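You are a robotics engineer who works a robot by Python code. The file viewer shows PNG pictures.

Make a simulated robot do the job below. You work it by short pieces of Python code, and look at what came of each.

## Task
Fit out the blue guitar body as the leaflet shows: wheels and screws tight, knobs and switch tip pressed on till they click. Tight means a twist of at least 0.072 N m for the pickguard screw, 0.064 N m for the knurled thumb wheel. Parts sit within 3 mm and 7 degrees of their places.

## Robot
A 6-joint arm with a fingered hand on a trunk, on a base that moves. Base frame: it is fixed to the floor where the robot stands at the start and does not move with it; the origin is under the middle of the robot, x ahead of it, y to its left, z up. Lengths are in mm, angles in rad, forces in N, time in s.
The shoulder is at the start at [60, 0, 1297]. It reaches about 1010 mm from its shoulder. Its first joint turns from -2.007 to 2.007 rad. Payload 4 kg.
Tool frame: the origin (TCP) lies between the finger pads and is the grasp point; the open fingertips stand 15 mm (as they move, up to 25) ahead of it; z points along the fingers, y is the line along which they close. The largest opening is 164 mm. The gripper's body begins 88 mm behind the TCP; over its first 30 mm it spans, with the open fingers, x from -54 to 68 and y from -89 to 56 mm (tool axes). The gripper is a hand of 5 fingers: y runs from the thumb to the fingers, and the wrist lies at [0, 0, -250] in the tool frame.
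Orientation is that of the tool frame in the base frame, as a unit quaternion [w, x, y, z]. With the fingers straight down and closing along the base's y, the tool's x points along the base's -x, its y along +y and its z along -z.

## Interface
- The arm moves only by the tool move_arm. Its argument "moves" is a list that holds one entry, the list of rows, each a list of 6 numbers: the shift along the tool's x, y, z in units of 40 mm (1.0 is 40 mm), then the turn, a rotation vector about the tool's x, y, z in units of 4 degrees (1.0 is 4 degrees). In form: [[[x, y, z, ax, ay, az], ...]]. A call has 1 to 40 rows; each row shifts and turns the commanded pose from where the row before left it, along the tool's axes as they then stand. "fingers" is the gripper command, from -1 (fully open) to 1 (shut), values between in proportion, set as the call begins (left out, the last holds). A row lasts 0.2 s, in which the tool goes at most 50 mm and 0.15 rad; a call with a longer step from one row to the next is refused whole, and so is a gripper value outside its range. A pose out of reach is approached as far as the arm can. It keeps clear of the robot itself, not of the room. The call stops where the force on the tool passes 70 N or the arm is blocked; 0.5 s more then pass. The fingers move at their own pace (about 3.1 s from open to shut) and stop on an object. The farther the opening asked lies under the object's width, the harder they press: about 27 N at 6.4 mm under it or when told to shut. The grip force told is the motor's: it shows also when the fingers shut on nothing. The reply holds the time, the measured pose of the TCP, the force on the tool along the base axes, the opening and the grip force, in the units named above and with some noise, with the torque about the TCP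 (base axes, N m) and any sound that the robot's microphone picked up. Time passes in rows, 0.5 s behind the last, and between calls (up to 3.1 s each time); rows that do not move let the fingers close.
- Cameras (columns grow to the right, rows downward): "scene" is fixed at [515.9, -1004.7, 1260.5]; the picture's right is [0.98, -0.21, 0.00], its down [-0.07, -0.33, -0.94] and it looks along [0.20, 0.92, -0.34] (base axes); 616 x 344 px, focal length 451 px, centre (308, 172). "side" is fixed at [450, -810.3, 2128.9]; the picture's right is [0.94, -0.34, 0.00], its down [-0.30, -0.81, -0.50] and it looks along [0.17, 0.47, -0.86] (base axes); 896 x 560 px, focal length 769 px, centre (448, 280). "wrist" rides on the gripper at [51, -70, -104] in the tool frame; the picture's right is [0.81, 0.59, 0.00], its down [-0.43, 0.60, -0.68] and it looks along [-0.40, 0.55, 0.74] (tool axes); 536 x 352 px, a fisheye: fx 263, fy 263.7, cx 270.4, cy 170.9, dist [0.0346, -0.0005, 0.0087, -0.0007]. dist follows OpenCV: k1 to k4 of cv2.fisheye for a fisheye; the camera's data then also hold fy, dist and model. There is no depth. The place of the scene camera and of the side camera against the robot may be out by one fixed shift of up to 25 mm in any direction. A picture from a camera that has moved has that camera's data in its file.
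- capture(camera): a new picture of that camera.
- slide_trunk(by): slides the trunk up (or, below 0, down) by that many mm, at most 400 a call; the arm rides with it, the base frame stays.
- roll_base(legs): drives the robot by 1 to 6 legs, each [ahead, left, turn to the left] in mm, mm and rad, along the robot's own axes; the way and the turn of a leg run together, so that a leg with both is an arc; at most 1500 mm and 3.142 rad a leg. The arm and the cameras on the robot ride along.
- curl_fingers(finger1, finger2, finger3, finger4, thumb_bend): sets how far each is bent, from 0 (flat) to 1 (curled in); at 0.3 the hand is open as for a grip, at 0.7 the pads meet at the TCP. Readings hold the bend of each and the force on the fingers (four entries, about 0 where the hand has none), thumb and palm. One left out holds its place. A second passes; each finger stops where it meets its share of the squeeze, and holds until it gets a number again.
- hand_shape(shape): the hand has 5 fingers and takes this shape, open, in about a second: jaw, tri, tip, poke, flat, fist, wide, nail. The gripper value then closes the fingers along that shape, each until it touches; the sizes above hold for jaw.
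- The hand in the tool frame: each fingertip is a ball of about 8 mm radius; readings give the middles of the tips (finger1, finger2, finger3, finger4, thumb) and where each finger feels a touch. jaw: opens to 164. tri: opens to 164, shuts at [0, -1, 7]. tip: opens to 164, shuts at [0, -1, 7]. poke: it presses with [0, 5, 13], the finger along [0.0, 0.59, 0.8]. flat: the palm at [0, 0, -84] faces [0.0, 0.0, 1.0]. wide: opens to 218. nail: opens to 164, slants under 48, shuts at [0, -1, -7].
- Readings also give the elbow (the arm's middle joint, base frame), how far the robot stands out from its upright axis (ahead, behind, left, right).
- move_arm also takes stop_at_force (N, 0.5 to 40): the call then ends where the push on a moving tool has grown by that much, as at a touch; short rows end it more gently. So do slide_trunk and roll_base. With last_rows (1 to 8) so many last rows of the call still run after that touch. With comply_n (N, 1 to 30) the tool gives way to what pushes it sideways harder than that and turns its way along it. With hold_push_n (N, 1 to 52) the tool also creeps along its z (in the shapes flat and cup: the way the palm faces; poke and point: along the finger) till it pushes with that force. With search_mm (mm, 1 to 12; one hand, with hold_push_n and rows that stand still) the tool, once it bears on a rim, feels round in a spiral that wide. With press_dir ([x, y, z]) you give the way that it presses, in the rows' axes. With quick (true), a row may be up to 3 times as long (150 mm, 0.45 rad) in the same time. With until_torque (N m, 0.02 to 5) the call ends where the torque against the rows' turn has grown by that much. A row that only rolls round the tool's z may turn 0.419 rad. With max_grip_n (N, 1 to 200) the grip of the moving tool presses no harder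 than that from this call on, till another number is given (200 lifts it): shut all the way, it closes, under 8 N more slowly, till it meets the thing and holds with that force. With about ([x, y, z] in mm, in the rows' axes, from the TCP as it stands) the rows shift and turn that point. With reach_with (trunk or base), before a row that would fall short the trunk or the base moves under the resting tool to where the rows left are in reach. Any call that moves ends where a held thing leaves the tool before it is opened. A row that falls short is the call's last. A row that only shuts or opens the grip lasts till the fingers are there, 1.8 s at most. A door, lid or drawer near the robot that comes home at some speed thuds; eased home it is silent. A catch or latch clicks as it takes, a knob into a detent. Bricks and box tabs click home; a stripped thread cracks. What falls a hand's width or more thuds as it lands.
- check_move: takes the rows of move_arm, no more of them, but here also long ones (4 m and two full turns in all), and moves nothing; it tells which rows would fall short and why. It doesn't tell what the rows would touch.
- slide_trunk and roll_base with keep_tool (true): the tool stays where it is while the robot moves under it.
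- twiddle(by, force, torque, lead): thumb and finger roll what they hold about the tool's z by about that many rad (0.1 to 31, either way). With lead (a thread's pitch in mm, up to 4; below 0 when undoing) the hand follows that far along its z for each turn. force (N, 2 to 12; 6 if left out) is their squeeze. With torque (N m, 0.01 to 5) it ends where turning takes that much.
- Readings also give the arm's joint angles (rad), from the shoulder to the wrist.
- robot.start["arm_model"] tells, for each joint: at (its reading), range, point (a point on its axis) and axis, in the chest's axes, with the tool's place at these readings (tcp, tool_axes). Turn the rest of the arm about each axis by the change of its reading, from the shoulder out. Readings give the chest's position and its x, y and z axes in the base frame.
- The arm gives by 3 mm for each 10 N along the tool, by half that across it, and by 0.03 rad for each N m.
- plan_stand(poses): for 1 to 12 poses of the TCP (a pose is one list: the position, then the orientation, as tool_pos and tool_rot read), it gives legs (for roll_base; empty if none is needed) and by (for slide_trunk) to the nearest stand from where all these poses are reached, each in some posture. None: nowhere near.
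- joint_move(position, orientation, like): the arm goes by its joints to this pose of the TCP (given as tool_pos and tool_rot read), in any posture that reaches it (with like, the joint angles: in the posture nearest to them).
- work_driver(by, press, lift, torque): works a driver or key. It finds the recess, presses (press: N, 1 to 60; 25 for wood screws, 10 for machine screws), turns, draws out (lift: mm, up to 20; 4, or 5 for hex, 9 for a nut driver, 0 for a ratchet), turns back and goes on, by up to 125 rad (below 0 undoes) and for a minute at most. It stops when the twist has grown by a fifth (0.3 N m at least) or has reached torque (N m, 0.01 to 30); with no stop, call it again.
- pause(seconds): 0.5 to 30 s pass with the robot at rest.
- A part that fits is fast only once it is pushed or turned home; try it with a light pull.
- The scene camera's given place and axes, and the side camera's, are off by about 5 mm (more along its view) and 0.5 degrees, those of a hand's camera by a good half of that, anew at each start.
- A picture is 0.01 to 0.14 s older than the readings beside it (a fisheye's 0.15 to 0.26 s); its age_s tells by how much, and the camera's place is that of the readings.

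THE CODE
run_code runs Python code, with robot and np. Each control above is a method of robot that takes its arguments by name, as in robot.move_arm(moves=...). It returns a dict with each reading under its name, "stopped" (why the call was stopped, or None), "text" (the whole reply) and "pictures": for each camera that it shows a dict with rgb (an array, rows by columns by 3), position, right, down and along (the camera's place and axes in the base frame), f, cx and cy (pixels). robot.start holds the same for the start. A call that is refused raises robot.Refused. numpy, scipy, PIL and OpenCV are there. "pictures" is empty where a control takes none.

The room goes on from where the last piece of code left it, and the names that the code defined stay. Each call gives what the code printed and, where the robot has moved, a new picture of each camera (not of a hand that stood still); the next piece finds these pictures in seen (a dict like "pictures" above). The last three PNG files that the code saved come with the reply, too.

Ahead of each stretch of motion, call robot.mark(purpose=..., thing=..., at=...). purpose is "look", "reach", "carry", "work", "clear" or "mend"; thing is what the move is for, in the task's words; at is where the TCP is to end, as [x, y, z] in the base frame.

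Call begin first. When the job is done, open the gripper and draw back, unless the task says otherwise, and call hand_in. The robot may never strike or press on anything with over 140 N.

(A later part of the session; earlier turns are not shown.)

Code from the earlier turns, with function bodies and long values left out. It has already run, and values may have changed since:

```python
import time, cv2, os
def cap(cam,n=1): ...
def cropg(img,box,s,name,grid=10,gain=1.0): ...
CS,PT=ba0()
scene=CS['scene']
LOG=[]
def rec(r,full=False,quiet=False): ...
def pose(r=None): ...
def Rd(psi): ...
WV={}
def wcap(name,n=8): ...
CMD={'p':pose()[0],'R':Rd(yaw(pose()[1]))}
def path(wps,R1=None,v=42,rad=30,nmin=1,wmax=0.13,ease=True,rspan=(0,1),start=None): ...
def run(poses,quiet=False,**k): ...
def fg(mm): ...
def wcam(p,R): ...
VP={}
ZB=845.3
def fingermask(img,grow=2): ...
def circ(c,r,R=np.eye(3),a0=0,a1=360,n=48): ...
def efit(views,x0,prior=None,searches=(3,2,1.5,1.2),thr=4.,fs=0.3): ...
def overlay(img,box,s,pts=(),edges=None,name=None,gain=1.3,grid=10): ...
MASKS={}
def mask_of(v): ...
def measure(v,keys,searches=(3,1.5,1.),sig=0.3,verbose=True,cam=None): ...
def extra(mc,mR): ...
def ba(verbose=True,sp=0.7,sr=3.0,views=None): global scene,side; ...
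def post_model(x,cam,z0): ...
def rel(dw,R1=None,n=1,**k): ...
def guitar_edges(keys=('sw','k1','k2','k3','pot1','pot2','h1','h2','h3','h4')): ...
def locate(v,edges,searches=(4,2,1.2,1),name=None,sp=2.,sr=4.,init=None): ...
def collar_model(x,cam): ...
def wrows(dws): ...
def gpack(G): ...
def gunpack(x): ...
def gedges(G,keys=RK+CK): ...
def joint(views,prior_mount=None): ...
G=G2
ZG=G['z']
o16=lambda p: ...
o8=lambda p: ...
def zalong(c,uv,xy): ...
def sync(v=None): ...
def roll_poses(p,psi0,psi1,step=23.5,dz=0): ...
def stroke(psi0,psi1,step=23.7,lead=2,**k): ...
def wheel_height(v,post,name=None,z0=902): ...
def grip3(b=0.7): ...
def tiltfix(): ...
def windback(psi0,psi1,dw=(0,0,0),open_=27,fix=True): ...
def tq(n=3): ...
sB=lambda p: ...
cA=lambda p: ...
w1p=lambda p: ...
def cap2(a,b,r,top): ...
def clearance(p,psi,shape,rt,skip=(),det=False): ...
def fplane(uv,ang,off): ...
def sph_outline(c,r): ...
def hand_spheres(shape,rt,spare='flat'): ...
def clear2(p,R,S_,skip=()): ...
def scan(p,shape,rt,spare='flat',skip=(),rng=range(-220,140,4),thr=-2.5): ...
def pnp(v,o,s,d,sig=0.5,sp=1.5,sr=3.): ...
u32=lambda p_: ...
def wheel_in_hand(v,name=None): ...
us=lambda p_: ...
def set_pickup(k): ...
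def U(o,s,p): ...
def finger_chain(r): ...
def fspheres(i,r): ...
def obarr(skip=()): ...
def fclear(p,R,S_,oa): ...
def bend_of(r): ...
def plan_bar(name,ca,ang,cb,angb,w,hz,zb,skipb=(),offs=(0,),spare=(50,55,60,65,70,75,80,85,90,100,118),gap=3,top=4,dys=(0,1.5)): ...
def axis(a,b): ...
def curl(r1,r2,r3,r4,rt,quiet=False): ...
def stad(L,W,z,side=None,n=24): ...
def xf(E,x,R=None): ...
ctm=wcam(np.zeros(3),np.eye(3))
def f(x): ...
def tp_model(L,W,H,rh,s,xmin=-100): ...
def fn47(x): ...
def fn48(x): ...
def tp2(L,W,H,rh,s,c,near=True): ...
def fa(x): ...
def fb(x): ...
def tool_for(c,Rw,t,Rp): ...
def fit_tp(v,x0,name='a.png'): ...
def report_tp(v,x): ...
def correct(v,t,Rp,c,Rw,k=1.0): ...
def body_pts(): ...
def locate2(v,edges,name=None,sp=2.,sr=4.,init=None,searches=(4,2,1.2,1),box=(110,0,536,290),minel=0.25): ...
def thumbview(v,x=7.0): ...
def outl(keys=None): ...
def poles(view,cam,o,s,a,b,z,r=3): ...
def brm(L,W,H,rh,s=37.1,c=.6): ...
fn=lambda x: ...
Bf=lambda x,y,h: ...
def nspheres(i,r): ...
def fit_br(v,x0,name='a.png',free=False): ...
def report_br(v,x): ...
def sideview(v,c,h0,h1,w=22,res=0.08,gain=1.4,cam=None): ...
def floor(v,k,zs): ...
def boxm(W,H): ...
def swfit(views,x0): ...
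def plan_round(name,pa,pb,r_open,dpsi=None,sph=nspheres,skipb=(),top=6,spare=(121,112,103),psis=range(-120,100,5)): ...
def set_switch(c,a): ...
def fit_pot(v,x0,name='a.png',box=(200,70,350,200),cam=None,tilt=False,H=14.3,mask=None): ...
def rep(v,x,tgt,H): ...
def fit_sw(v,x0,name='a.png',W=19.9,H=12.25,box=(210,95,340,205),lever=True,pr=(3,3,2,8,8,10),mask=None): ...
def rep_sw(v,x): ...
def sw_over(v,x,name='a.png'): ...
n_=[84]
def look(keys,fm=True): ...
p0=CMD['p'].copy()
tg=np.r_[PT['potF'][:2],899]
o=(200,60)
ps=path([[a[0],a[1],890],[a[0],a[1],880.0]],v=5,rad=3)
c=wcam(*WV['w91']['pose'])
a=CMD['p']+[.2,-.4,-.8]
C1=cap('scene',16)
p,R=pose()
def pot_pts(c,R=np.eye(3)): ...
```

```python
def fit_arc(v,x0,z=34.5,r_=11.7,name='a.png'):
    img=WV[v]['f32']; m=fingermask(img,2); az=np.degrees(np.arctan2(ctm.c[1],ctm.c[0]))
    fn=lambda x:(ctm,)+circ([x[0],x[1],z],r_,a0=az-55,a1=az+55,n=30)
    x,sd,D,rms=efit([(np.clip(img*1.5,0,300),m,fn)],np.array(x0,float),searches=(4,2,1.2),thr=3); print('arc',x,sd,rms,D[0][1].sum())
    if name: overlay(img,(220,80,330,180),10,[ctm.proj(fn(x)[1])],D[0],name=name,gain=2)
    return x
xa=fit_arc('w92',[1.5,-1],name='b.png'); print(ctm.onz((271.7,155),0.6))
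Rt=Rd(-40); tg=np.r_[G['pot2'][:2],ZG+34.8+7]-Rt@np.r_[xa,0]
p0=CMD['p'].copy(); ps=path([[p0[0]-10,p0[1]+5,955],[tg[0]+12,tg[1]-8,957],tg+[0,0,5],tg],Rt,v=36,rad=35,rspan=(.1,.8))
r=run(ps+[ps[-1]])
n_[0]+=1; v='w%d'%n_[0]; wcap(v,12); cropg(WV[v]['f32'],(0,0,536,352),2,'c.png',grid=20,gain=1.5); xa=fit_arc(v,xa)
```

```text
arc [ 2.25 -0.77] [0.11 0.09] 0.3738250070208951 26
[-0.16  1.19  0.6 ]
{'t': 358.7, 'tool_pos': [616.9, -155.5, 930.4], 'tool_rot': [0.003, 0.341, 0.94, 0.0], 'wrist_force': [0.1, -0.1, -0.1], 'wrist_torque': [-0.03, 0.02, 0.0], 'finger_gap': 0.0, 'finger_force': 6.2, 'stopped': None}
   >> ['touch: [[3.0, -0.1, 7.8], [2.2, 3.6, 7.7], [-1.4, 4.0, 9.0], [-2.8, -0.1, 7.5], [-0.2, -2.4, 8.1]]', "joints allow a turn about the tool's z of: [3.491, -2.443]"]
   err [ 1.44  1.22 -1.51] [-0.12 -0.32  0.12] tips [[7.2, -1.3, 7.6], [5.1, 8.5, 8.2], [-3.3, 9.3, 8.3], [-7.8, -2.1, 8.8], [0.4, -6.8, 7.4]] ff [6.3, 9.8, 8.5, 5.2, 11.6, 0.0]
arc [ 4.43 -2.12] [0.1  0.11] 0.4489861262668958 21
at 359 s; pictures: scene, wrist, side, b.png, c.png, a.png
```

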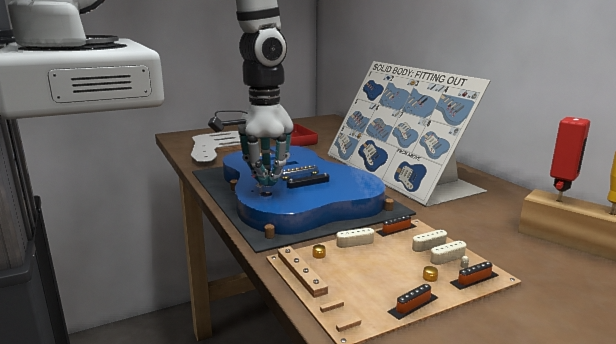

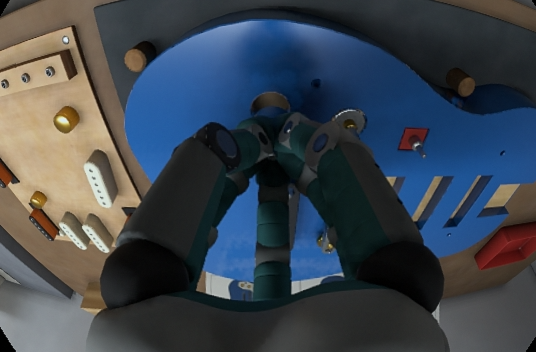

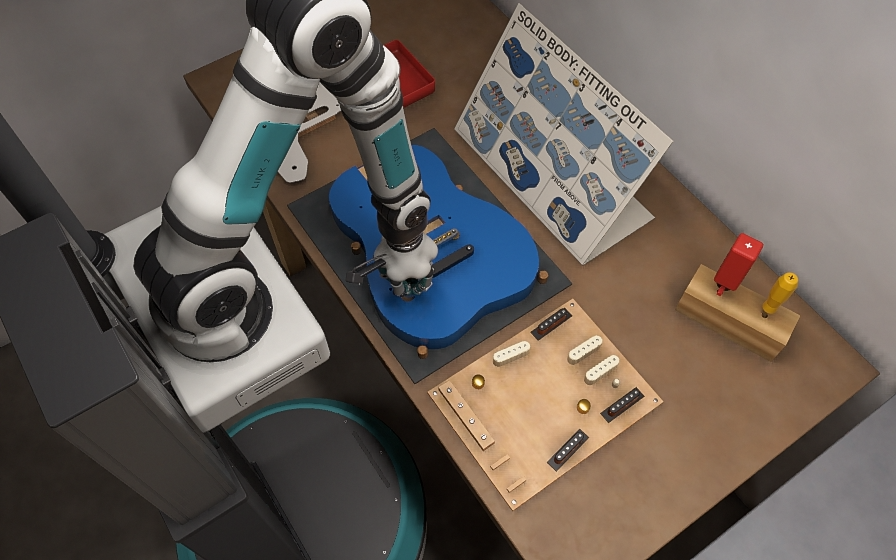

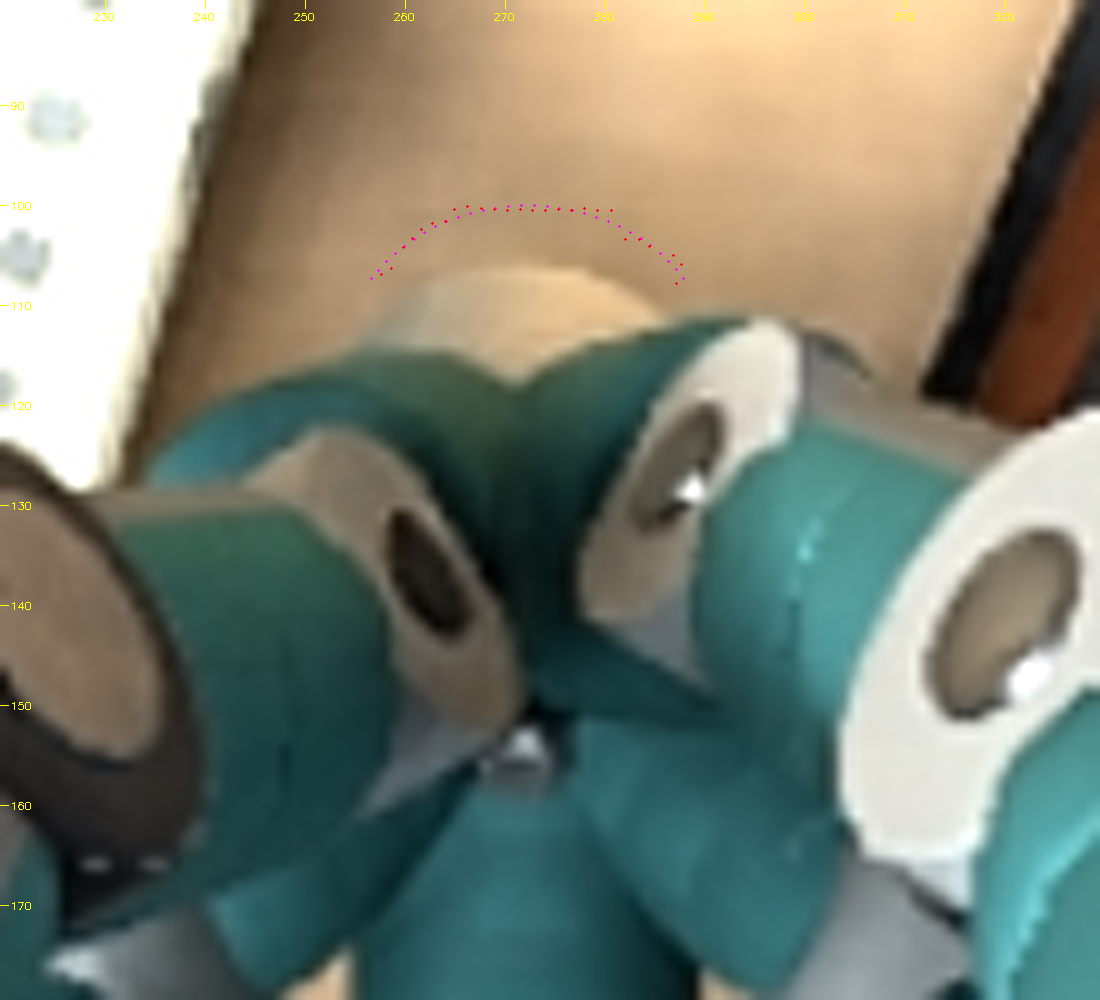

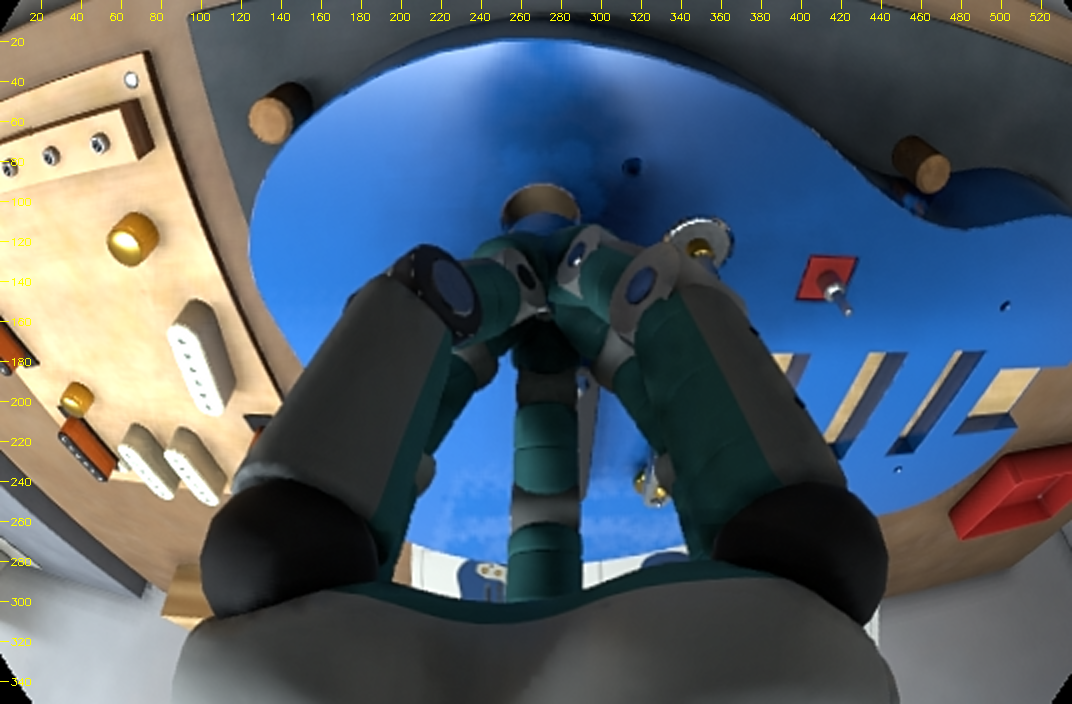

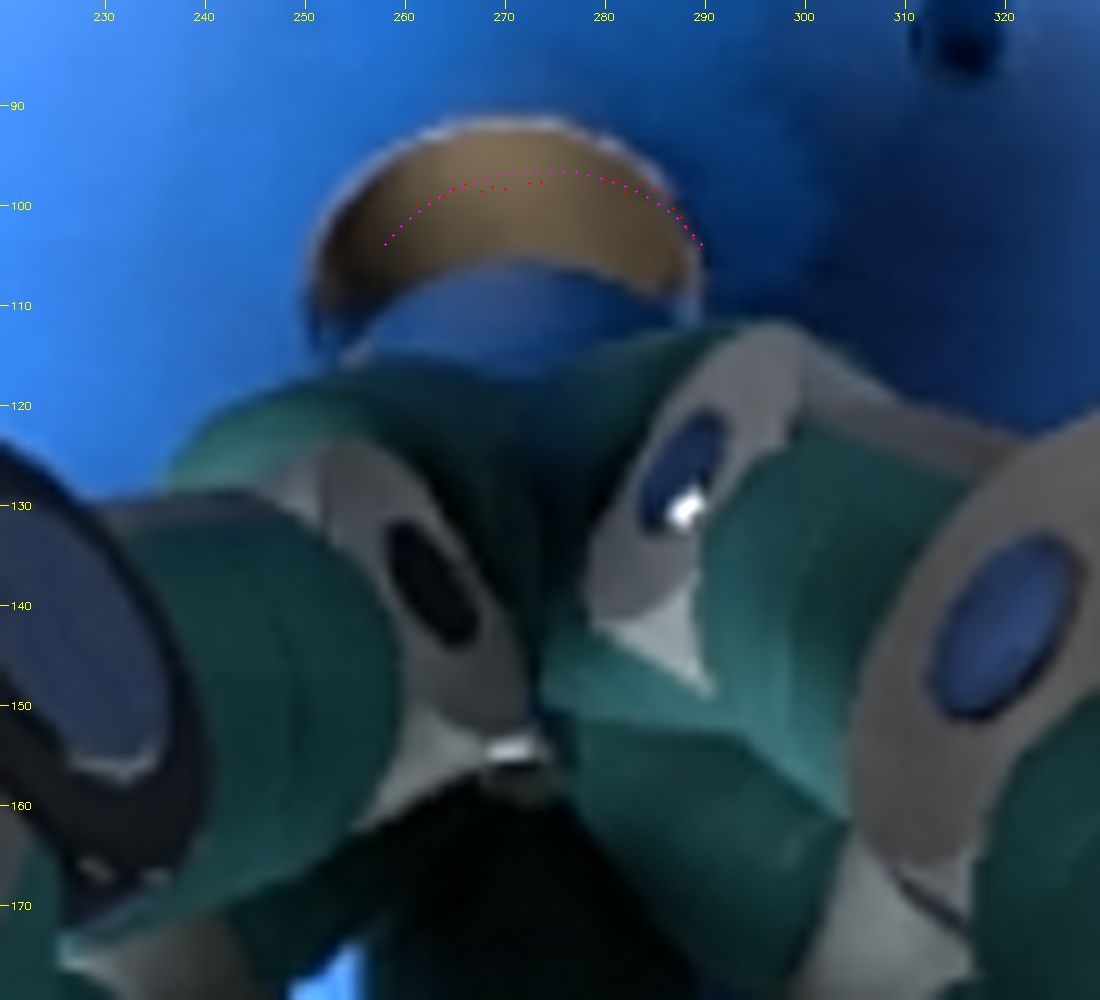

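```python
JM=np.zeros((352,536),np.uint8); cv2.fillPoly(JM,[np.array([(85,352),(98,250),(170,148),(198,120),(232,122),(250,103),(290,103),(300,108),(340,118),(372,145),(425,235),(452,300),(452,352)])],1); JM=JM>0
def lookj(keys,name=None):
    n_[0]+=1; v='w%d'%n_[0]; wcap(v,12); MASKS[v]=JM|fingermask(WV[v]['f32']); locate2(v,gedges(G,keys),name=name); return v
MASKS[v]=JM|fingermask(WV[v]['f32']); KJ=['k1','k2','k3','sw','pot2','h4','h1']; locate2(v,gedges(G,KJ),name='b.png')
xa=fit_arc(v,[-.3,2.3])
def rep_arc(v,xa):
    p,R=VP[v]; b=p+R@np.r_[xa,34.5]; print('bottom',b,'off',b[:2]-np.array(G['pot2'][:2])); return b
b=rep_arc(v,xa); print(ctm.onz((271.2,156),0.6))
```

```text
locate w93 [-0.46  0.48  0.46  1.37  0.19  0.99] [0.12 0.1  0.23 0.87 1.07 0.52] rms 0.21 n 200
arc [-0.18  2.08] [0.08 0.06] 0.22663566552001063 29
bottom [ 618.09 -153.56  896.37] off [4.86 2.3 ]
[-0.78  1.58  0.6 ]
at 359 s; pictures: b.png, a.png
```

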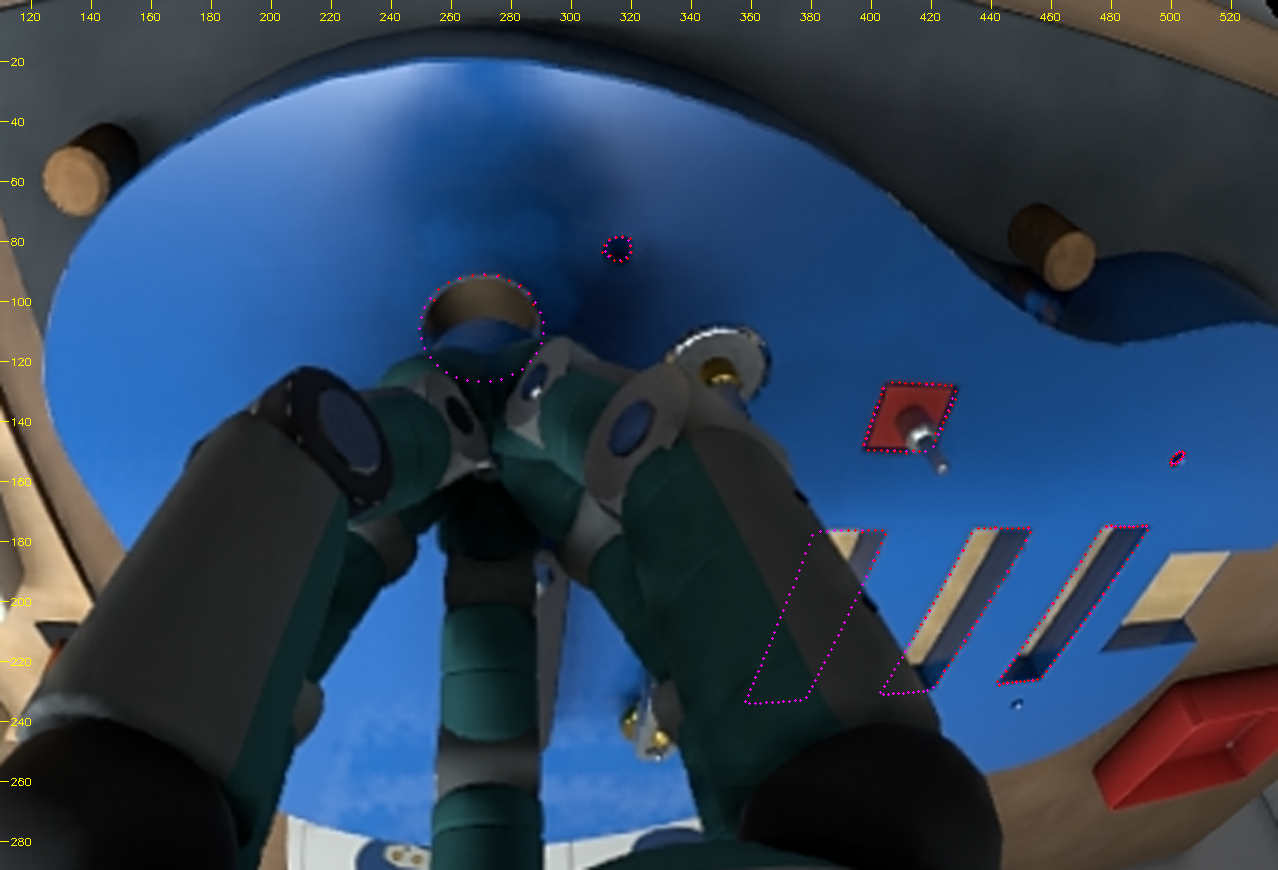

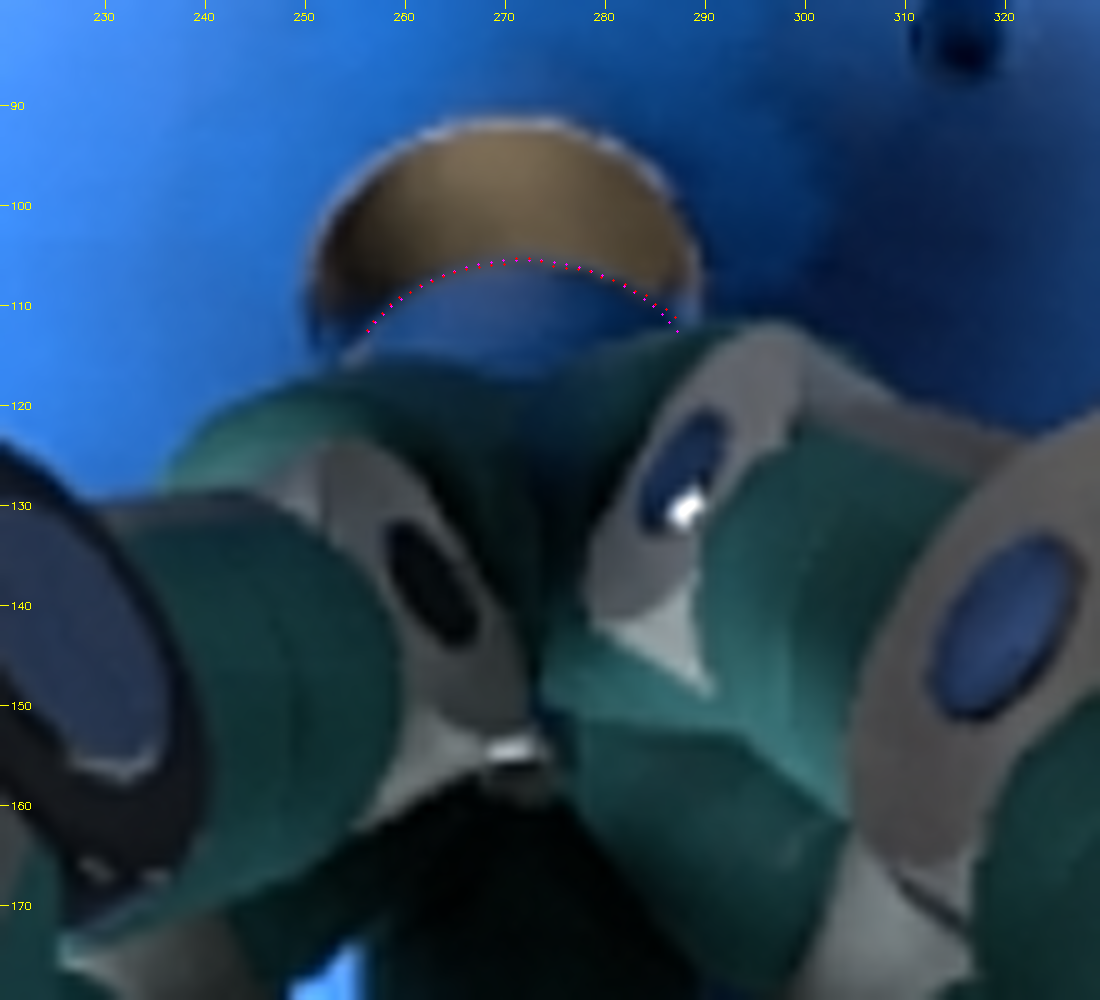

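```python
ps=path([CMD['p']+[-5.2,-2.6,-3.8]],v=2.5); r=run(ps+[ps[-1]],stop_at_force=2.5)
v=lookj(KJ); xa=fit_arc(v,xa); b=rep_arc(v,xa)
```

```text
{'t': 360.1, 'tool_pos': [609.7, -159.2, 928.0], 'tool_rot': [0.003, 0.341, 0.94, 0.0], 'wrist_force': [0.4, -0.6, 0.3], 'wrist_torque': [0.02, -0.02, -0.02], 'finger_gap': 0.0, 'finger_force': 6.3, 'stopped': None}
   >> ['touch: [[3.0, -0.3, 8.6], [2.5, 4.3, 7.6], [-0.8, 3.9, 9.9], [-3.3, 0.3, 8.4], [-0.1, -1.9, 8.6]]', "joints allow a turn about the tool's z of: [3.491, -2.618]"]
   err [-0.56  0.12 -0.11] [-0.12 -0.32  0.12] tips [[7.2, -1.3, 7.6], [5.1, 8.5, 8.2], [-3.3, 9.3, 8.3], [-7.8, -2.1, 8.8], [0.4, -6.8, 7.4]] ff [6.4, 9.8, 8.5, 5.3, 11.7, 0.1]
locate w94 [ 0.69  0.54 -0.19  0.01  0.36  1.2 ] [0.16 0.14 0.28 0.94 1.12 0.69] rms 0.21 n 180
arc [1.12 1.45] [0.08 0.07] 0.3489058123554998 29
bottom [ 610.63 -156.89  893.31] off [-2.6  -1.03]
at 360 s; pictures: scene, wrist, side, a.png
```

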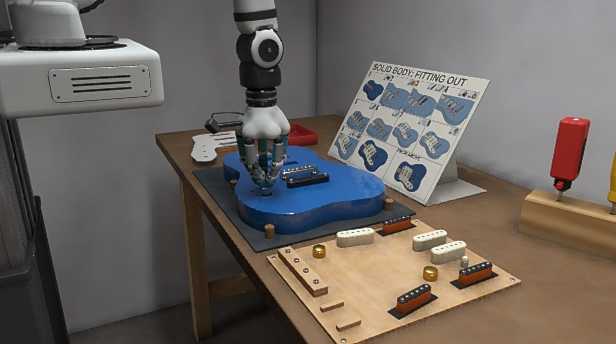

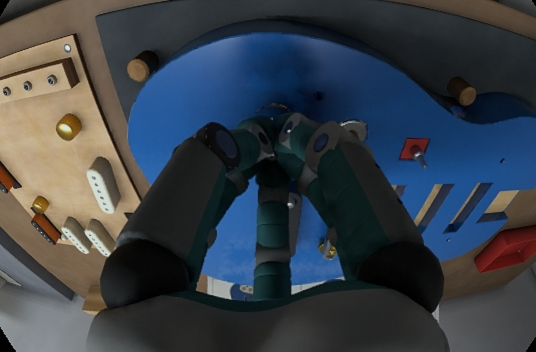

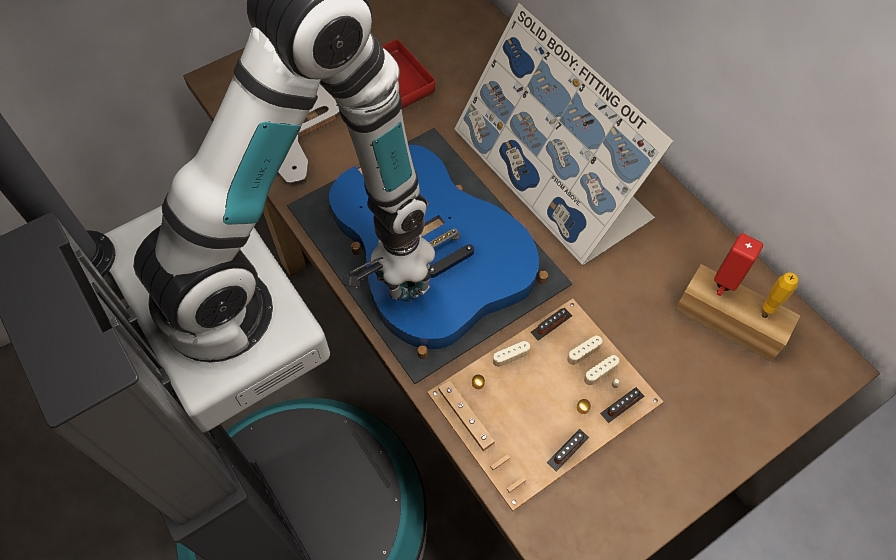

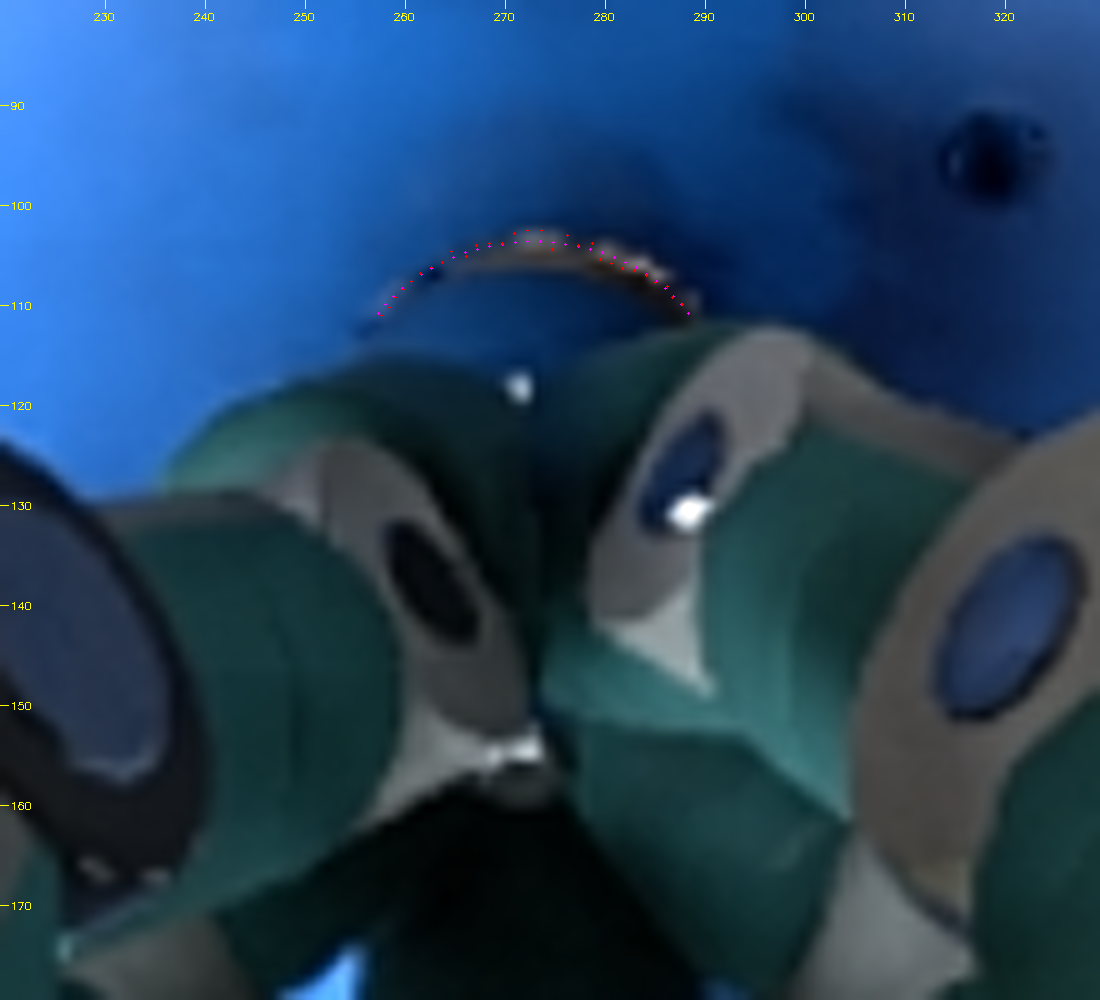

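```python
xa=np.array([-.3,2.2]); b=rep_arc(v,xa)
a=CMD['p']+[.4,.8,-1.2]; ps=path([a],nmin=2); ps+=path([a+[0,0,-6]],v=1.1,ease=False,start=ps[-1]); r=run(ps,stop_at_force=3)
v=lookj(['k1','k2','k3','sw','h4','h1']); b=rep_arc(v,xa)
overlay(WV[v]['f32'],(220,80,330,180),10,[CS[v].proj(gedges(G,['pot2'])[0])],name='a.png',gain=2.4)
```

```text
bottom [ 612.21 -157.23  893.32] off [-1.03 -1.37]
{'t': 362.5, 'tool_pos': [610.1, -158.5, 922.9], 'tool_rot': [0.003, 0.341, 0.94, 0.0], 'wrist_force': [1.0, -0.5, -1.0], 'wrist_torque': [0.0, 0.0, 0.0], 'finger_gap': 0.0, 'finger_force': 7.4, 'stopped': "stopped in row 8: the force on the tool changed by as much as was asked; the commanded pose now lies on the row's line, as far along as the tool got"}
   >> ['touch: [[2.7, 1.2, 7.9], [1.8, 4.1, 8.0], [-1.0, 3.9, 9.0], [-3.5, 1.5, 7.5], [-0.1, -1.3, 8.3]]', "joints allow a turn about the tool's z of: [3.491, -2.618]", "stopped in row 8: the force on the tool changed by as much as was asked; the commanded pose now lies on the row's line, as far along as the tool got"]
   err [0. 0. 0.] [-0.12 -0.32  0.12] tips [[7.7, -1.0, 7.0], [5.1, 8.5, 8.2], [-3.3, 9.3, 8.3], [-7.8, -2.1, 8.8], [0.4, -6.8, 7.4]] ff [5.8, 9.8, 8.9, 5.4, 10.9, 0.1]
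locate w95 [ 0.37  0.58 -0.3   0.4   0.68  0.95] [0.18 0.16 0.28 0.92 1.08 0.71] rms 0.23 n 179
bottom [ 612.28 -156.48  888.1 ] off [-0.96 -0.62]
at 362 s; pictures: scene, wrist, side, a.png
```

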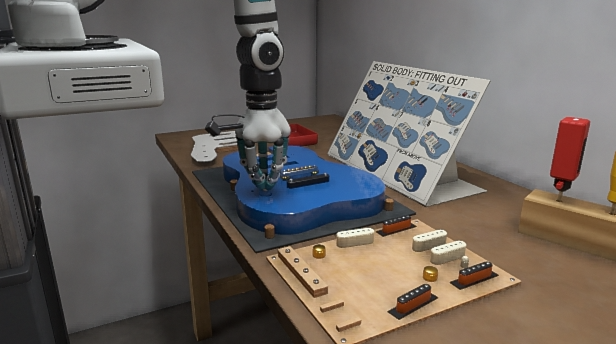

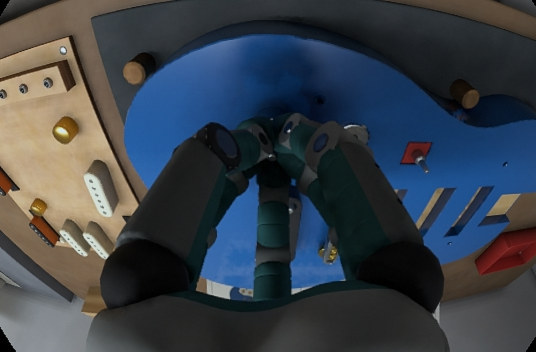

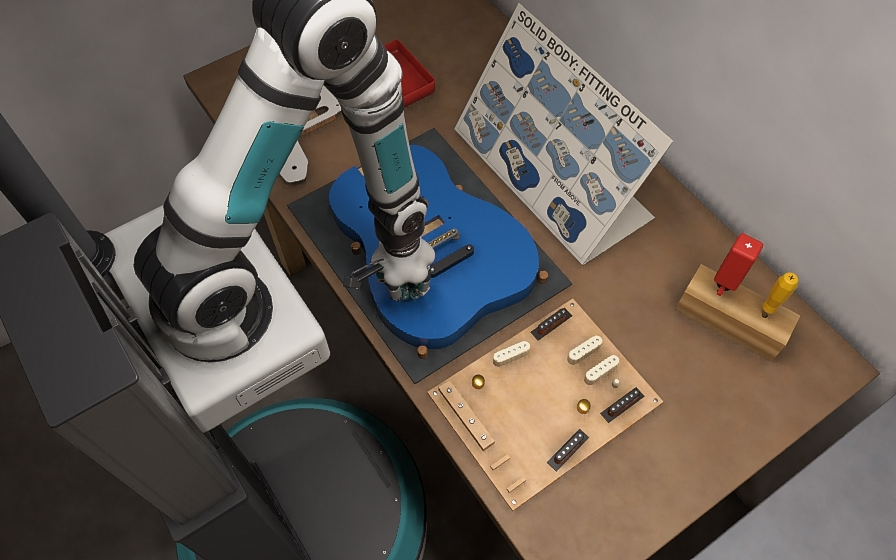

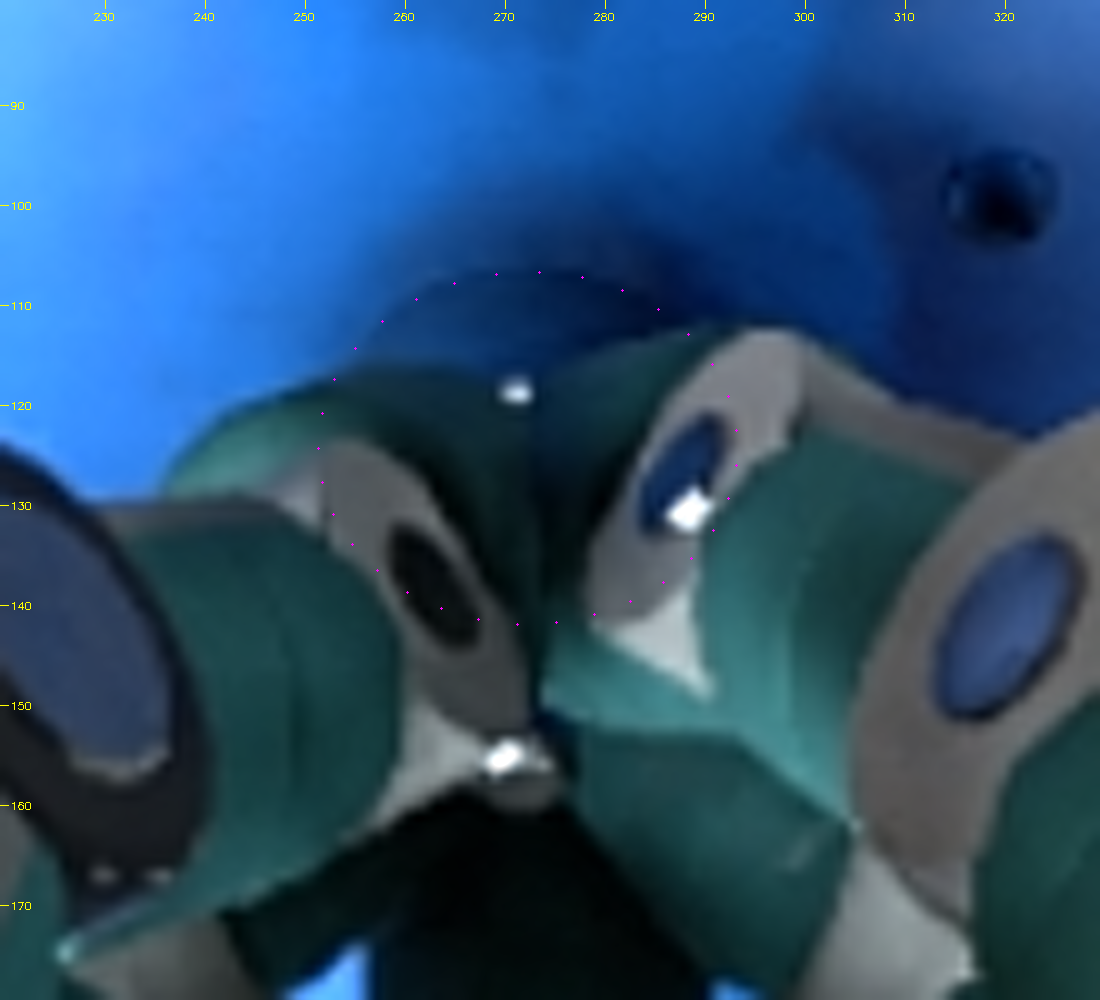

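```python
import inspect
print(CMD)
print(pose())
```

```text
{'p': array([ 610.1, -158.5,  922.9]), 'R': array([[-0.77,  0.64,  0.  ],
       [ 0.64,  0.77, -0.  ],
       [ 0.  ,  0.  , -1.  ]])}
(array([ 610.1, -158.5,  922.9]), array([[-0.77,  0.64,  0.01],
       [ 0.64,  0.77, -0.  ],
       [-0.01,  0.  , -1.  ]]))
at 362 s; pictures: none, as the robot has not moved
```

```python
robot.mark(purpose="carry",thing="second pot",at=[611.2,-157.8,910.5])
p0=CMD['p'].copy(); R0=CMD['R']
ps=[(p0+[0.6,0.35,0.2],R0),(p0+[1.1,0.65,0.2],R0),(p0+[1.1,0.65,0.2],R0)]+[(p0+[1.1,0.65,-k*0.8],R0) for k in range(1,6)]
r=run(ps,stop_at_force=3)
v=lookj(['k1','k2','k3','h1','h2','h3','h4','pot2'])
print(VP[v][0])
```

```text
{'t': 364.3, 'tool_pos': [611.4, -157.6, 921.3], 'tool_rot': [0.003, 0.341, 0.94, 0.0], 'wrist_force': [0.2, 0.0, -0.8], 'wrist_torque': [0.04, 0.04, 0.0], 'finger_gap': 0.0, 'finger_force': 8.8, 'stopped': "stopped in row 7: the force on the tool changed by as much as was asked; the commanded pose now lies on the row's line, as far along as the tool got"}
   >> ['touch: [[3.1, 1.4, 8.5], [1.4, 4.7, 8.6], [-2.5, 4.1, 9.5], [-2.4, 1.2, 8.0], [-0.9, -0.5, 8.6]]', "joints allow a turn about the tool's z of: [3.491, -2.618]", "stopped in row 7: the force on the tool changed by as much as was asked; the commanded pose now lies on the row's line, as far along as the tool got"]
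   err [0. 0. 0.] [-0.12 -0.32  0.12] tips [[7.7, -1.0, 7.0], [5.1, 8.5, 8.2], [-3.3, 9.3, 8.3], [-7.8, -2.1, 8.8], [0.2, -6.4, 7.1]] ff [6.4, 11.1, 10.7, 6.2, 12.6, 0.0]
locate w96 [ 1.28 -0.12  0.59  0.51  1.21  2.82] [0.17 0.14 0.27 0.97 1.01 0.65] rms 0.19 n 158
[ 612.68 -157.72  921.89]
at 364 s; pictures: scene, wrist, side
```

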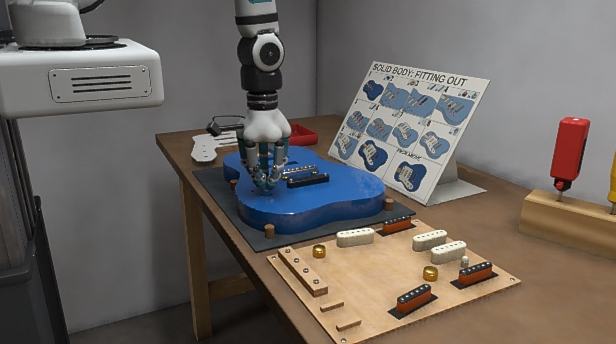

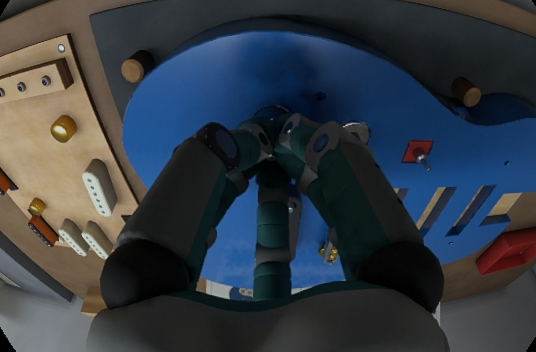

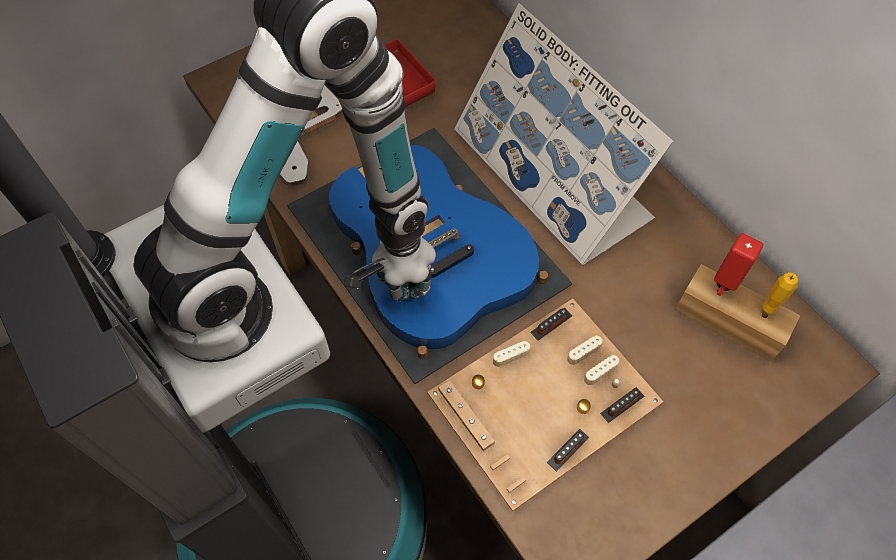

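```python
print(xa); xa2=fit_arc(v,xa); rep_arc(v,xa2); print(G['pot2'])
print(LOG[-2]['fingertips'],LOG[-2]['wrist_force'],LOG[-2]['wrist_torque']);print(LOG[-1]['fingertips'],LOG[-1]['wrist_force'],LOG[-1]['wrist_torque'])
for l in LOG[-8:]: print(l['t'],l['tool_pos'],l['wrist_force'],l['wrist_torque'],l['fingertips'])
```

```text
[-0.3  2.2]
arc [-0.3   1.66] [0.08 0.07] 0.2556711718063957 30
bottom [ 614.12 -156.69  887.4 ] off [ 0.88 -0.83]
[ 613.24 -155.86   13.26]
[[7.7, -1.0, 7.0], [5.1, 8.5, 8.2], [-3.3, 9.3, 8.3], [-7.8, -2.1, 8.8], [0.4, -6.8, 7.4]] [1.0, -0.5, -1.0] [0.0, 0.0, 0.0]
[[7.7, -1.0, 7.0], [5.1, 8.5, 8.2], [-3.3, 9.3, 8.3], [-7.8, -2.1, 8.8], [0.2, -6.4, 7.1]] [0.2, 0.0, -0.8] [0.04, 0.04, 0.0]
350.5 [871.5, -320.6, 901.8] [-0.5, -0.2, -0.8] [-0.02, 0.0, -0.01] [[18.6, -5.8, 5.6], [10.6, 15.0, 5.9], [-10.4, 14.7, 6.8], [-18.5, -7.2, 6.6], [-0.3, -18.5, 7.0]]
352.3 [872.1, -320.5, 881.1] [1.1, 1.1, 0.2] [0.04, 0.0, -0.04] [[14.3, -5.3, 6.1], [9.3, 11.6, 5.6], [-8.8, 11.7, 6.0], [-14.8, -3.9, 6.8], [-0.1, -15.6, 7.5]]
353.7 [872.2, -321.5, 880.1] [-0.2, 0.4, 0.4] [0.02, 0.0, 0.02] [[7.8, -2.1, 8.1], [5.1, 8.5, 8.2], [-4.8, 7.7, 8.7], [-7.8, -2.1, 8.8], [0.9, -6.3, 7.5]]
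355.2 [874.0, -322.2, 913.7] [-0.2, -0.1, -0.3] [-0.02, -0.01, -0.01] [[7.8, -2.1, 8.1], [5.1, 8.5, 8.2], [-4.8, 7.7, 8.7], [-7.8, -2.1, 8.8], [0.9, -6.3, 7.5]]
358.7 [616.9, -155.5, 930.4] [0.1, -0.1, -0.1] [-0.03, 0.02, 0.0] [[7.2, -1.3, 7.6], [5.1, 8.5, 8.2], [-3.3, 9.3, 8.3], [-7.8, -2.1, 8.8], [0.4, -6.8, 7.4]]
360.1 [609.7, -159.2, 928.0] [0.4, -0.6, 0.3] [0.02, -0.02, -0.02] [[7.2, -1.3, 7.6], [5.1, 8.5, 8.2], [-3.3, 9.3, 8.3], [-7.8, -2.1, 8.8], [0.4, -6.8, 7.4]]
362.5 [610.1, -158.5, 922.9] [1.0, -0.5, -1.0] [0.0, 0.0, 0.0] [[7.7, -1.0, 7.0], [5.1, 8.5, 8.2], [-3.3, 9.3, 8.3], [-7.8, -2.1, 8.8], [0.4, -6.8, 7.4]]
364.3 [611.4, -157.6, 921.3] [0.2, 0.0, -0.8] [0.04, 0.04, 0.0] [[7.7, -1.0, 7.0], [5.1, 8.5, 8.2], [-3.3, 9.3, 8.3], [-7.8, -2.1, 8.8], [0.2, -6.4, 7.1]]
at 364 s; pictures: a.png
```

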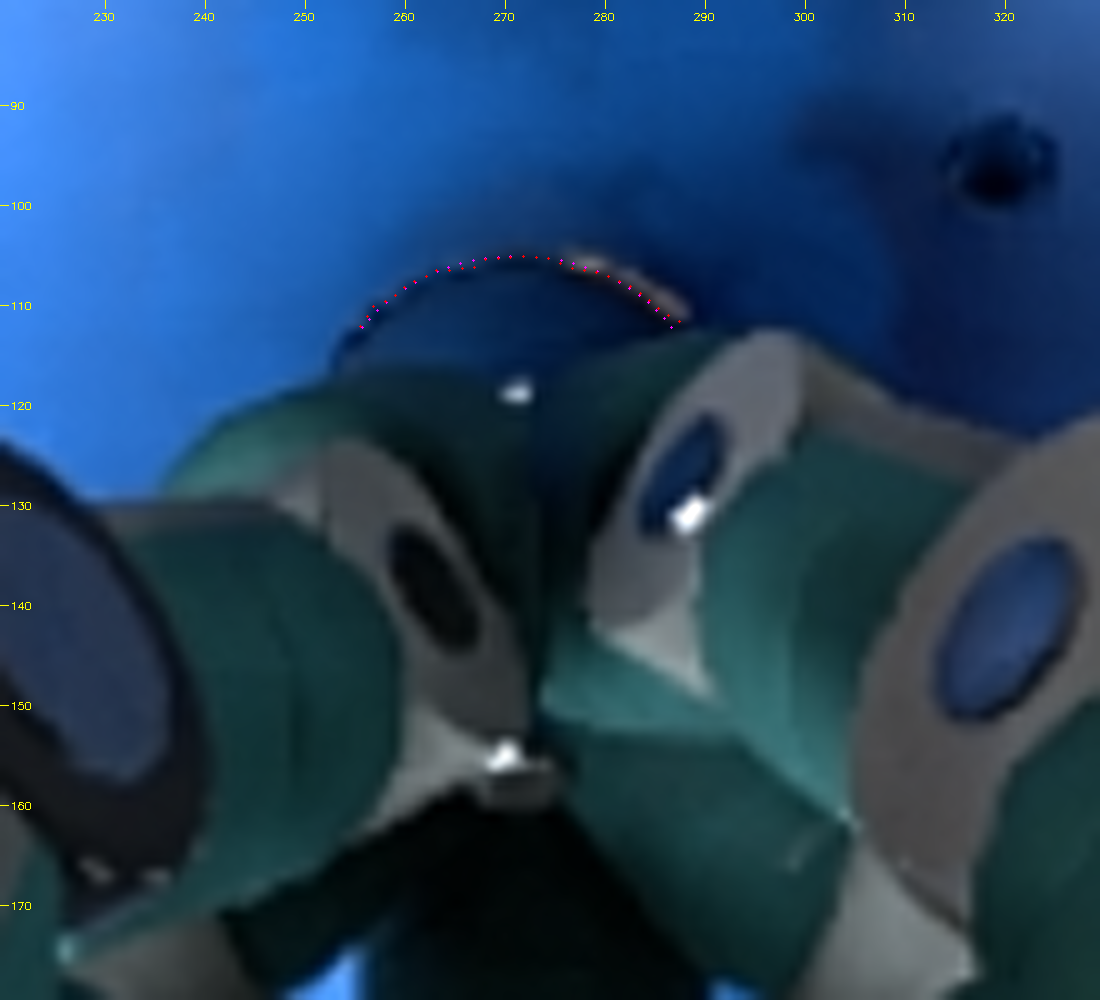

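```python
p0=CMD['p'].copy(); R0=CMD['R']; d=np.array([-0.7,0.6,0])
ps=[(p0+d*.5,R0),(p0+d,R0)]+[(p0+d+[0,0,-k*1.0],R0) for k in range(1,11)]
r=run(ps,stop_at_force=4)
v=lookj(['k1','k2','k3','h1','h2','h3','h4'])
print(VP[v][0]); cropg(WV[v]['f32'],(220,80,330,180),8,'a.png',gain=2);
```

```text
{'t': 367.1, 'tool_pos': [610.0, -156.7, 911.8], 'tool_rot': [0.003, 0.341, 0.94, 0.0], 'wrist_force': [0.9, 0.3, 0.8], 'wrist_torque': [-0.01, -0.01, 0.0], 'finger_gap': 0.0, 'finger_force': 6.2, 'stopped': None}
   >> ['touch: [[2.5, 1.3, 7.9], [1.8, 4.0, 8.1], [-0.9, 4.5, 9.8], [-3.6, 1.6, 7.5], [0.0, -1.2, 7.4]]', "joints allow a turn about the tool's z of: [3.665, -2.618]"]
   err [-0.7  0.3  0.5] [-0.12 -0.32  0.12] tips [[7.7, -1.0, 7.0], [5.1, 8.5, 8.2], [-3.3, 9.3, 8.3], [-7.8, -2.1, 8.8], [0.1, -6.1, 8.1]] ff [4.9, 8.6, 9.8, 5.0, 10.2, 0.0]
locate w97 [ 1.2   0.03  0.28  0.96 -0.73 -0.02] [0.17 0.16 0.28 0.99 1.02 0.69] rms 0.20 n 153
[ 611.2  -156.67  912.08]
at 367 s; pictures: scene, wrist, side, a.png
```

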